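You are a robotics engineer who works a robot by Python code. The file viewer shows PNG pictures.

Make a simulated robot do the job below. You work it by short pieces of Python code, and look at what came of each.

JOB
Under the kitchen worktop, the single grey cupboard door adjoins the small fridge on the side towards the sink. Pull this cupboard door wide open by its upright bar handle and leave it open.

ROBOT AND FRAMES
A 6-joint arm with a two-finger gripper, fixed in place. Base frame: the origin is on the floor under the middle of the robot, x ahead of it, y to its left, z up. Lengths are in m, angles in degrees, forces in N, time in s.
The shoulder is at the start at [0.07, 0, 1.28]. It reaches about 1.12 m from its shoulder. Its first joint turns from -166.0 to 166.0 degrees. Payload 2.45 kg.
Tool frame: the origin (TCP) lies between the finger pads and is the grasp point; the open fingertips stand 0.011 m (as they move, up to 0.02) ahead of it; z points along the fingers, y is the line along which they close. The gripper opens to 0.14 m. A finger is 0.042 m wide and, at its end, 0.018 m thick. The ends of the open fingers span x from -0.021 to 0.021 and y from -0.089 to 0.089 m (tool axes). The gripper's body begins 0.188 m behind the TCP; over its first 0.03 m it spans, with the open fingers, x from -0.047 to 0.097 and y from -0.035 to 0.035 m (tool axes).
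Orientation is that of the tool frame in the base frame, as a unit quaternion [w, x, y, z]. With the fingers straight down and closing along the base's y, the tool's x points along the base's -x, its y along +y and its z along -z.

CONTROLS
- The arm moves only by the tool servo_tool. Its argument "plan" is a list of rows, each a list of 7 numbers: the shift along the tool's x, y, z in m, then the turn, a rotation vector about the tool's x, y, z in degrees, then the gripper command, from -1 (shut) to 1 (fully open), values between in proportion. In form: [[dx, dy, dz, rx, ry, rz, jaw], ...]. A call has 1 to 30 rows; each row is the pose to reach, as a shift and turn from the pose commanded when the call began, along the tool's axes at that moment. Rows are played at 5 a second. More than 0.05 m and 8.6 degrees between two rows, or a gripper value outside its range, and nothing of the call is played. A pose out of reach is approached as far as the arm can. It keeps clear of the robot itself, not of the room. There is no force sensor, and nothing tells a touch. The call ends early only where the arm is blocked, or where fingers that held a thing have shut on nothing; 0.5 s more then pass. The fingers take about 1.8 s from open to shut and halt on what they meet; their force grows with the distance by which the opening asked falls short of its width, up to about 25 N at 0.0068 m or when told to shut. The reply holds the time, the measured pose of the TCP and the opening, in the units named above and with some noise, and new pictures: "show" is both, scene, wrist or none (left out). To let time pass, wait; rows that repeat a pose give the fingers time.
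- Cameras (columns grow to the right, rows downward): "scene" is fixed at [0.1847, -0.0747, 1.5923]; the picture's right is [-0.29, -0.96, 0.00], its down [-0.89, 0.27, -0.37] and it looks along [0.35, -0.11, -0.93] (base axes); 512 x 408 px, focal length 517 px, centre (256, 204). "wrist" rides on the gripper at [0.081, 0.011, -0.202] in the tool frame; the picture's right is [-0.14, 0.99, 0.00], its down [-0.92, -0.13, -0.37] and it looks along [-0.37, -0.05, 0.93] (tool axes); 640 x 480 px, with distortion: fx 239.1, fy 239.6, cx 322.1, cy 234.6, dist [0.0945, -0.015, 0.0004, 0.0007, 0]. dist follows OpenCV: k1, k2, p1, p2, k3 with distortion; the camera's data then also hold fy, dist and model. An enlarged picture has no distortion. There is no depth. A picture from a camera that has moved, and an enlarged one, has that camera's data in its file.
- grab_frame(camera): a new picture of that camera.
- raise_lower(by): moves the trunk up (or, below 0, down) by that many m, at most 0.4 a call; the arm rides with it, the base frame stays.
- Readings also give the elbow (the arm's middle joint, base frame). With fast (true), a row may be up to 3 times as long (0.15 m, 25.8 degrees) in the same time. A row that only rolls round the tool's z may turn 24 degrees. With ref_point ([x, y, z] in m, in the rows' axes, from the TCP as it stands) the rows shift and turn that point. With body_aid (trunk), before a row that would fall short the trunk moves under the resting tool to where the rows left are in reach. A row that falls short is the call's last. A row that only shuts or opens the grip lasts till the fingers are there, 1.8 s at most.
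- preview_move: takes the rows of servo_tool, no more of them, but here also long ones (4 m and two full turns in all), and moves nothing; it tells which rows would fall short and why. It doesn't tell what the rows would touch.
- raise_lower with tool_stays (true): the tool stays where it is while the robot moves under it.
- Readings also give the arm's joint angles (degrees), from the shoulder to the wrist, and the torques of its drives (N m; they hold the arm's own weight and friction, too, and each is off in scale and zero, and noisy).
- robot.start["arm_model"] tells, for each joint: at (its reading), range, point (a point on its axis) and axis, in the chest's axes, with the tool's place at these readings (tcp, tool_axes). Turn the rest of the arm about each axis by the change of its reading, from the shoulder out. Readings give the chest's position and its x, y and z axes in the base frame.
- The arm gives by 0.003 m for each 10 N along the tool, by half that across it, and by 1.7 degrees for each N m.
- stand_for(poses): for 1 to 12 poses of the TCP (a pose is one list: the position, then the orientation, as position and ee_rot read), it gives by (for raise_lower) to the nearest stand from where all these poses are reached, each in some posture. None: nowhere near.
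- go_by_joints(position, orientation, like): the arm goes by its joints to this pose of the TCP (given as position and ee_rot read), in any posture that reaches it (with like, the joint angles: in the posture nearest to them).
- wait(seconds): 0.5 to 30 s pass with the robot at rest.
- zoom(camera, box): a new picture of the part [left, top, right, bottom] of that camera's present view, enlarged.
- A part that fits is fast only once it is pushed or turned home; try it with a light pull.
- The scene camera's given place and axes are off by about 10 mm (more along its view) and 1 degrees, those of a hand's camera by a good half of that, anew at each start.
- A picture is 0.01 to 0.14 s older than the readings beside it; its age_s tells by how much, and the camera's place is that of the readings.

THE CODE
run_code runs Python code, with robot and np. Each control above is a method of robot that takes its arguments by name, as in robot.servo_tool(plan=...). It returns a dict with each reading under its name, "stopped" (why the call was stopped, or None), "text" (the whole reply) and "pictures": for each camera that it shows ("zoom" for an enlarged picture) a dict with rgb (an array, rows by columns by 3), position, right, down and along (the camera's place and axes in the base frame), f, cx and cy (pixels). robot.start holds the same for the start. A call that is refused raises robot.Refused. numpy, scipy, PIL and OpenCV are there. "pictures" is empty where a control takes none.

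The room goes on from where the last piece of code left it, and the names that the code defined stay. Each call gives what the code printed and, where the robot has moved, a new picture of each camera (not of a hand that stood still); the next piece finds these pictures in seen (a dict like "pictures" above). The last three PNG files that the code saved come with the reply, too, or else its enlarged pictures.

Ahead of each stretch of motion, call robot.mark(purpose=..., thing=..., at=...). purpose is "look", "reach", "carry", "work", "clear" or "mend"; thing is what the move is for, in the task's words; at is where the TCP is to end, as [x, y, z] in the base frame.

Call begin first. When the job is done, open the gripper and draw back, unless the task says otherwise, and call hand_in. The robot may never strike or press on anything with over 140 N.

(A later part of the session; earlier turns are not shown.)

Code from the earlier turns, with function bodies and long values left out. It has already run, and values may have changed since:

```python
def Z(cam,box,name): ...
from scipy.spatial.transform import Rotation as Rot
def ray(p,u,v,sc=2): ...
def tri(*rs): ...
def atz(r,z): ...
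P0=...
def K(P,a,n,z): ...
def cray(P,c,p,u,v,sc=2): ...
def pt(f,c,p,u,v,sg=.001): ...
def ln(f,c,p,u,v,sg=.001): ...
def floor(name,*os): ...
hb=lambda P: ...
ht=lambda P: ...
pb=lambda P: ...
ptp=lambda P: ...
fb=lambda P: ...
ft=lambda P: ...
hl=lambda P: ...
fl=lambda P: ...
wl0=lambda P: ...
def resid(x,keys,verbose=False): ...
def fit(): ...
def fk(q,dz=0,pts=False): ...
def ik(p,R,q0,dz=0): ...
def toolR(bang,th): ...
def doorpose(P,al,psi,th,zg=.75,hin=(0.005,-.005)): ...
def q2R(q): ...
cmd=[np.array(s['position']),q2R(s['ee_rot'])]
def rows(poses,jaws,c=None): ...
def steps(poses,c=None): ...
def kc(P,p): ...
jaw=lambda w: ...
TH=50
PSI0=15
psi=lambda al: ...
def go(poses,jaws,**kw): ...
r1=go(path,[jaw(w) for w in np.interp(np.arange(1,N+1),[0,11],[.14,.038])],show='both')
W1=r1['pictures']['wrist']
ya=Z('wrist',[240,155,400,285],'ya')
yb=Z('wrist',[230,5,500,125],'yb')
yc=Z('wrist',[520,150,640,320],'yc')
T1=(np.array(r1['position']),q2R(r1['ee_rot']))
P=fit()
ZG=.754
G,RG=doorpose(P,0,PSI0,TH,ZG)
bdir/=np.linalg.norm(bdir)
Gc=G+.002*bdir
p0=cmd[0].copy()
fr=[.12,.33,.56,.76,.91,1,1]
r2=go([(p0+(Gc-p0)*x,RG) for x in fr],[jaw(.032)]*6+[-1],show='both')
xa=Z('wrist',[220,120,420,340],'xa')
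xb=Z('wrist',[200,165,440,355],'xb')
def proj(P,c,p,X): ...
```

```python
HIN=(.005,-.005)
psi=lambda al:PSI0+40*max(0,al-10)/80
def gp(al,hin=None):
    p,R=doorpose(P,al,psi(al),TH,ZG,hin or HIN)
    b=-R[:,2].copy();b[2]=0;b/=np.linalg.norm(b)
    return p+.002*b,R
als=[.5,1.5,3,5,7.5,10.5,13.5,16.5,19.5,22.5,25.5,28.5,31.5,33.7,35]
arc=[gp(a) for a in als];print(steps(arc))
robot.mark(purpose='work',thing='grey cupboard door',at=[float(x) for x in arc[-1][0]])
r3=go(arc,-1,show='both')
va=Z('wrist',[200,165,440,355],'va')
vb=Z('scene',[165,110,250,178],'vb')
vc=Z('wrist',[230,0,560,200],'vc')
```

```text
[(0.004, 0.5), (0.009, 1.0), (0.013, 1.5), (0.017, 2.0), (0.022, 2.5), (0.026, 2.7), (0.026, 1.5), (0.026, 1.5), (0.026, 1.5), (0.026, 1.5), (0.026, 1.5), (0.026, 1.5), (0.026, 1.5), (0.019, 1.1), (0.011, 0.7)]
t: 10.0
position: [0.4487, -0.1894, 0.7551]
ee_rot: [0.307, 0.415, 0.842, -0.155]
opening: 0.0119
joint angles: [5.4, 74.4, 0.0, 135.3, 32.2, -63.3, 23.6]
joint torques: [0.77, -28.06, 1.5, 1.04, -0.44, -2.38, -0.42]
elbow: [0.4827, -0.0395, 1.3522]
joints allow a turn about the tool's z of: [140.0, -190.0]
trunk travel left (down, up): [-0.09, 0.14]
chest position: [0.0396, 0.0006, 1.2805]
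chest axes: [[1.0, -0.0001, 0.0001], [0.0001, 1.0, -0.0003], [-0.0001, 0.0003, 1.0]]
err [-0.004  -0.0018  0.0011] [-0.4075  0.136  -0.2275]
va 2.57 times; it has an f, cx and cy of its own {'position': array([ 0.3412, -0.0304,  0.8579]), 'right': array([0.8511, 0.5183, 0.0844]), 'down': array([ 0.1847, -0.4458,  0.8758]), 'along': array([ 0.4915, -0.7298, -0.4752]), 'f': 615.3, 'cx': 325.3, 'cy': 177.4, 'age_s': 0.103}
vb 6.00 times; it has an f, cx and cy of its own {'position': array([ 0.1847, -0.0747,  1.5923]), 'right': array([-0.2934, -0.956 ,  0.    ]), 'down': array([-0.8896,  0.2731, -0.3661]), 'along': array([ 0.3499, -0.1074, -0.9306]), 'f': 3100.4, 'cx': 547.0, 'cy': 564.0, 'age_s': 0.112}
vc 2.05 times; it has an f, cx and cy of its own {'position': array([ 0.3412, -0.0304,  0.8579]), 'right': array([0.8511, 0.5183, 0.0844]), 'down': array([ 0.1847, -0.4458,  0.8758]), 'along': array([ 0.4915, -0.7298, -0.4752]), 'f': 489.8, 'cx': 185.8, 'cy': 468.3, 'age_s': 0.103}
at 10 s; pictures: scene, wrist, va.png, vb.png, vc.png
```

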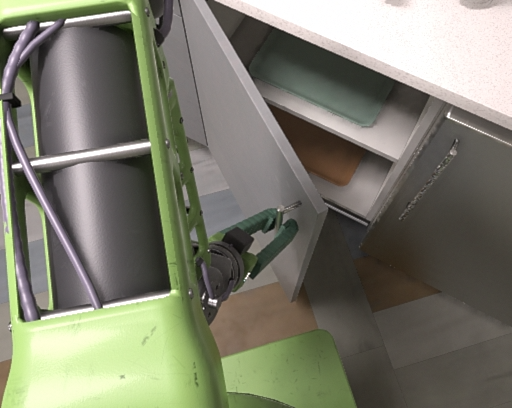

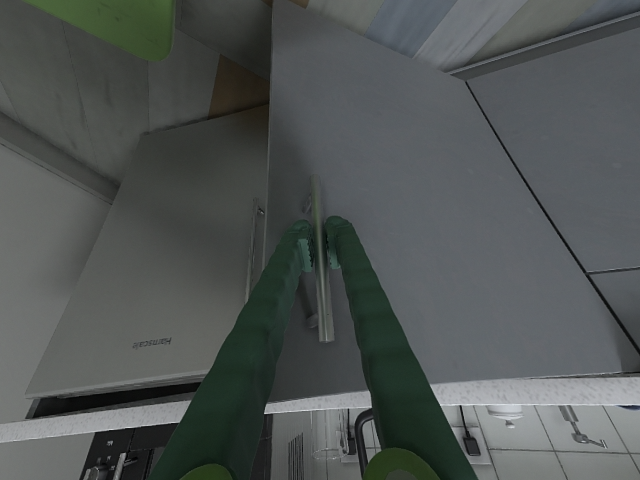

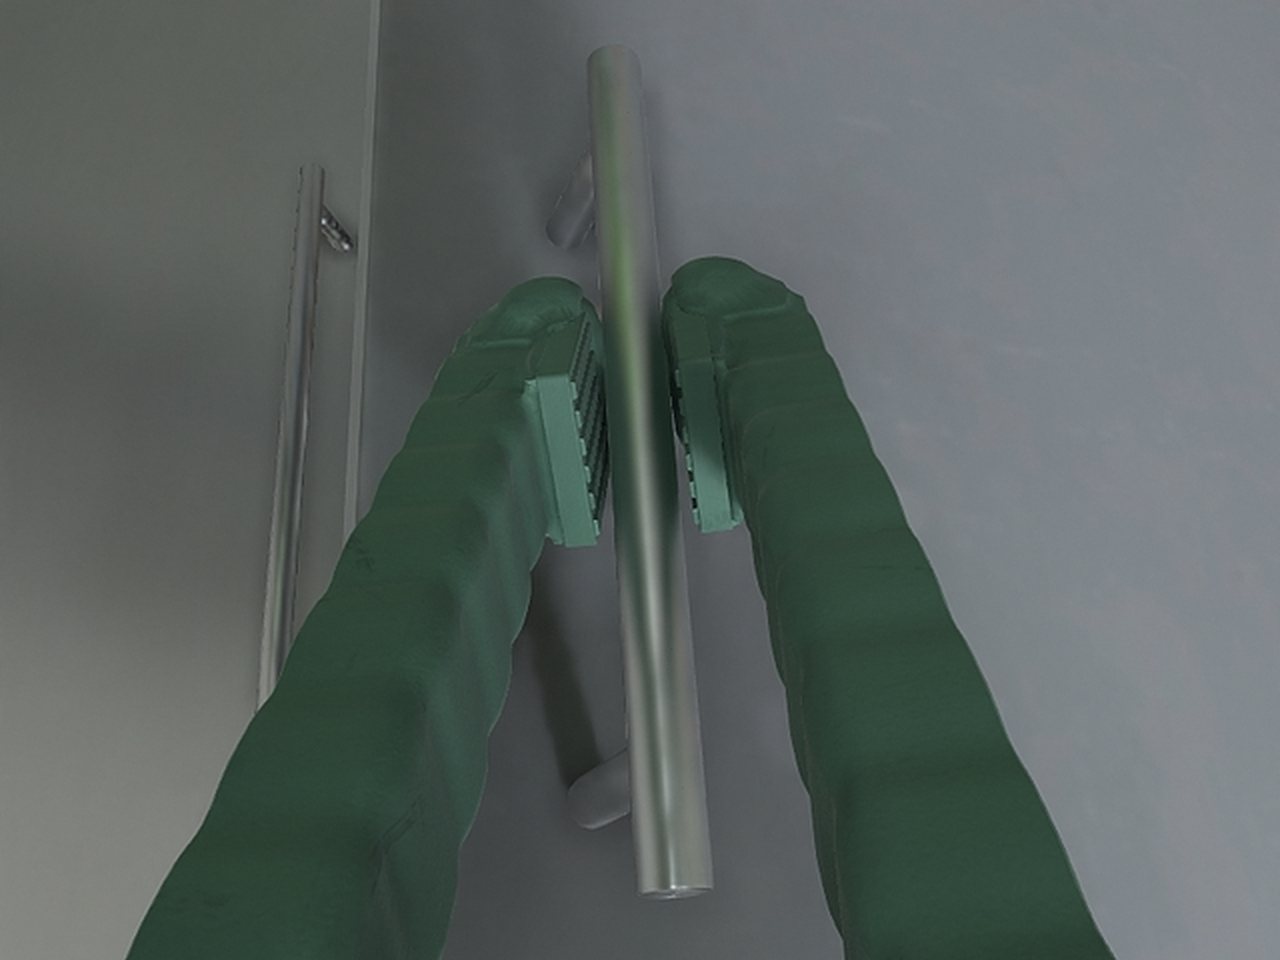

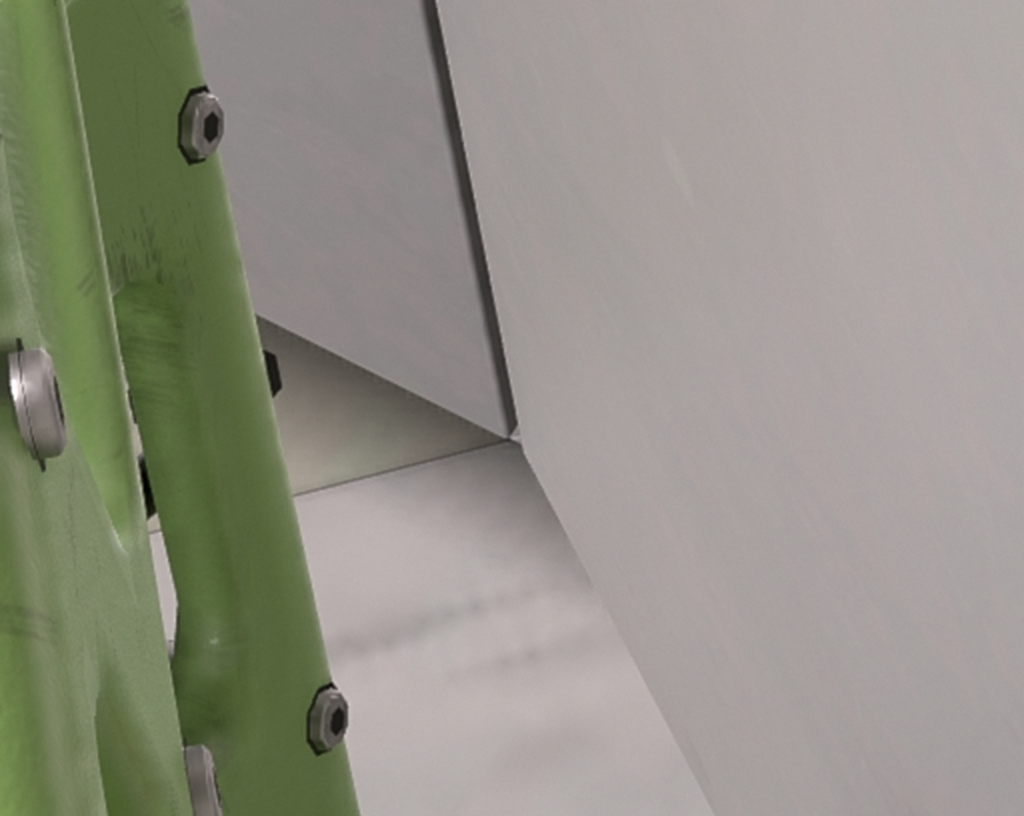

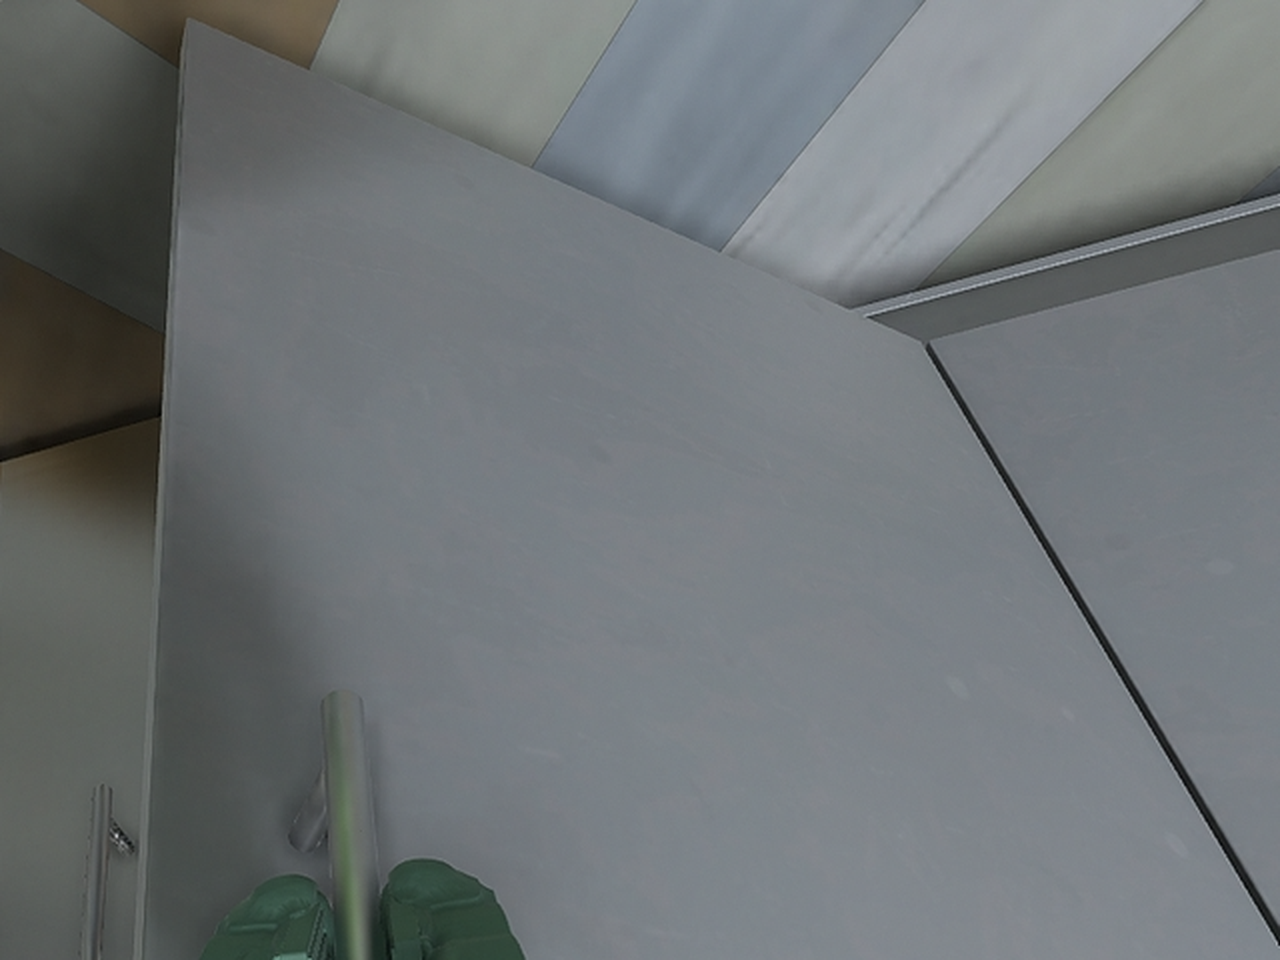

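```python
HIN=(0,0)
print('residual with new hinge',np.array(r3['position'])-gp(35)[0])
als=[36,38]+list(np.arange(41,81,3.))+[82.5,84.7,86.5,88,89,89.6]
arc=[gp(a) for a in als];print(len(arc),steps(arc))
pv=robot.preview_move(plan=rows(arc,-1))['text'];print(pv)
if 'every row is in reach' in pv:
    robot.mark(purpose='work',thing='grey cupboard door',at=[float(x) for x in arc[-1][0]])
    r4=go(arc,-1,show='both')
    ua=Z('wrist',[200,165,440,355],'ua')
```

```text
residual with new hinge [ 0.0001 -0.0031  0.0011]
22 [(0.011, 0.5), (0.018, 1.0), (0.026, 1.5), (0.026, 1.5), (0.026, 1.5), (0.026, 1.5), (0.026, 1.5), (0.026, 1.5), (0.026, 1.5), (0.026, 1.5), (0.026, 1.5), (0.026, 1.5), (0.026, 1.5), (0.026, 1.5), (0.026, 1.5), (0.026, 1.5), (0.022, 1.3), (0.019, 1.1), (0.016, 0.9), (0.013, 0.8), (0.009, 0.5), (0.005, 0.3)]
every row is in reach
t: 14.8
position: [0.6166, 0.2426, 0.7546]
ee_rot: [0.262, 0.603, 0.721, -0.22]
opening: 0.0116
joint angles: [-41.1, 83.7, 0.0, 60.1, 142.6, -65.1, -34.1]
joint torques: [3.01, -32.73, 1.67, -4.92, -1.18, -0.82, -0.45]
elbow: [0.386, 0.2741, 1.2856]
joints allow a turn about the tool's z of: [200.0, -130.0]
trunk travel left (down, up): [-0.09, 0.14]
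chest position: [0.0396, 0.0005, 1.2806]
chest axes: [[1.0, 0.0, 0.0001], [0.0, 1.0, -0.0002], [-0.0001, 0.0002, 1.0]]
err [-0.0012  0.0008  0.0006] [-0.0143  0.0712 -0.1633]
ua 2.57 times; it has an f, cx and cy of its own {'position': array([0.5927, 0.4333, 0.8579]), 'right': array([0.9936, 0.0724, 0.0867]), 'down': array([-0.0413, -0.4825,  0.8749]), 'along': array([ 0.1052, -0.8729, -0.4763]), 'f': 615.3, 'cx': 325.3, 'cy': 177.4, 'age_s': 0.098}
at 15 s; pictures: scene, wrist, ua.png
```

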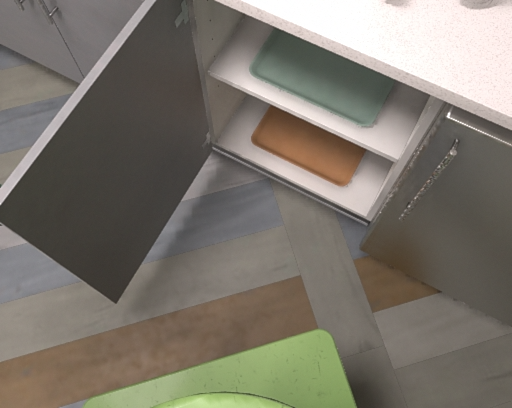

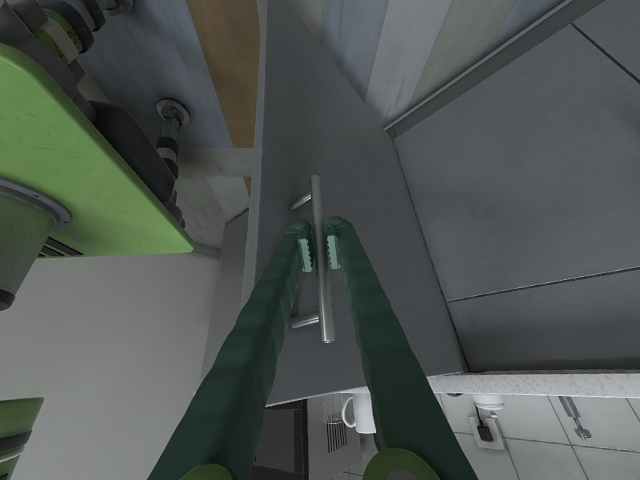

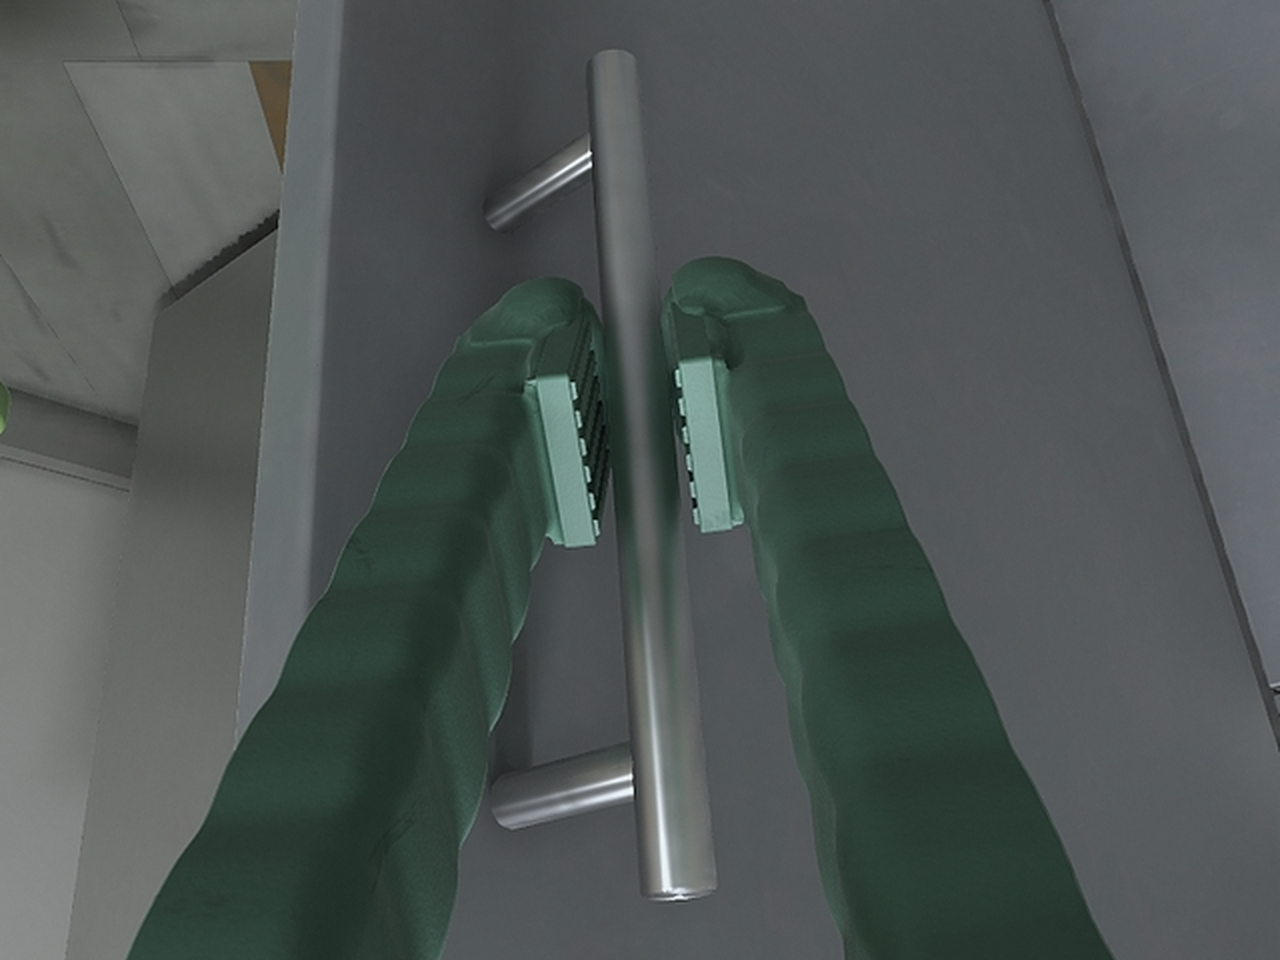

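```python
p0,R0=cmd[0].copy(),cmd[1].copy()
back=[0,.008,.022,.042,.068,.098,.128,.152,.166,.17]
side=[0,.0015,.002,.002,.004,.007,.01,.012,.013,.013]
op=[.022,.022,.022,.022,.03,.055,.085,.115,.14,.14]
out=[(p0+R0@np.array([0,y,-b]),R0) for b,y in zip(back,side)]
pv=robot.preview_move(plan=rows(out,[jaw(w) for w in op]))['text'];print(pv)
if 'every row is in reach' in pv:
    robot.mark(purpose='clear',thing='upright bar handle of the grey cupboard door',at=[float(x) for x in out[-1][0]])
    r5=go(out,[min(1,jaw(w)) for w in op],show='both')
    ta=Z('scene',[75,265,160,333],'ta')
```

```text
every row is in reach
t: 17.9
position: [0.61, 0.3519, 0.885]
ee_rot: [0.264, 0.602, 0.722, -0.217]
opening: 0.1269
joint angles: [-47.7, 78.1, 0.0, 48.5, 148.8, -81.7, -40.1]
joint torques: [1.45, -35.14, 1.4, -5.54, -0.47, -0.47, -0.34]
elbow: [0.3491, 0.3062, 1.3253]
joints allow a turn about the tool's z of: [210.0, -130.0]
trunk travel left (down, up): [-0.09, 0.14]
chest position: [0.0398, 0.0005, 1.2805]
chest axes: [[1.0, 0.0, -0.0001], [0.0, 1.0, -0.0002], [0.0001, 0.0002, 1.0]]
err [-0.001   0.0002  0.0008] [ 0.0907 -0.2458  0.1288]
ta 6.00 times; it has an f, cx and cy of its own {'position': array([ 0.1847, -0.0747,  1.5923]), 'right': array([-0.2934, -0.956 ,  0.    ]), 'down': array([-0.8896,  0.2731, -0.3661]), 'along': array([ 0.3499, -0.1074, -0.9306]), 'f': 3100.4, 'cx': 1087.0, 'cy': -366.0, 'age_s': 0.082}
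at 18 s; pictures: scene, wrist, ta.png
```

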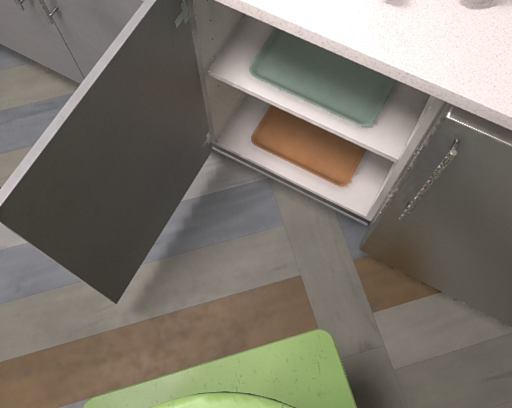

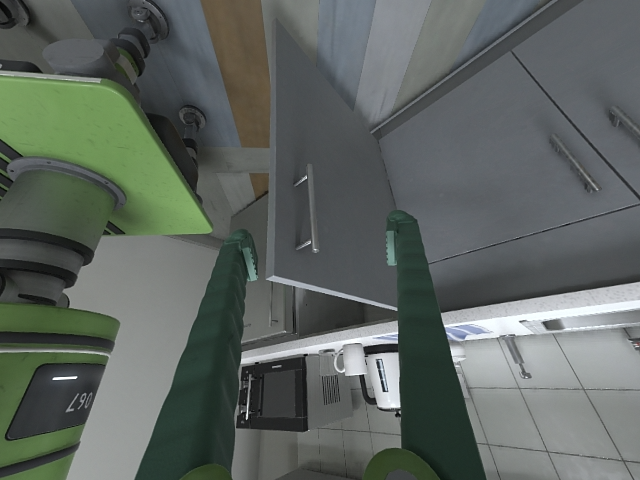

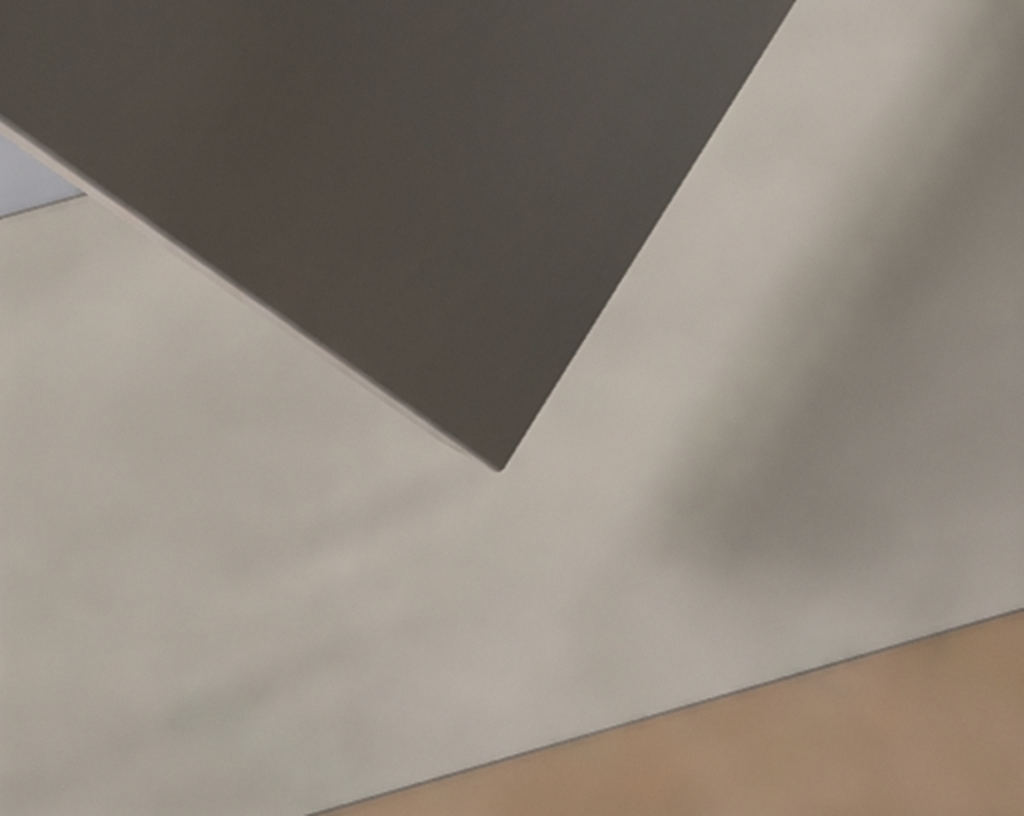

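```python
c=kc(P,atz(cray(P,'s',ta,500,472),P['zb']));print(c,'angle',np.degrees(np.arctan2(c[1],c[0])+np.arctan2(.018,P['w'])))
tb=robot.zoom(camera='scene',box=[75,265,160,333])['pictures']['zoom']
print('door pixels then/now',(ta['rgb'].mean(2)<100).sum(),(tb['rgb'].mean(2)<100).sum())
```

```text
[0.0249 0.5456 0.1534] angle 89.28387238818509
door pixels then/now 54211 54214
at 18 s; pictures: 037_zoom.png
```

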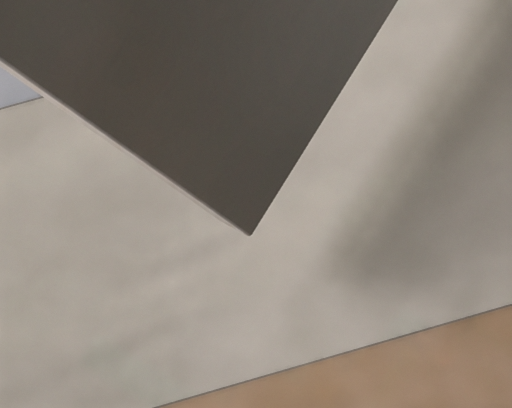

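Request:
hand_in()

```text
Handed in.
```

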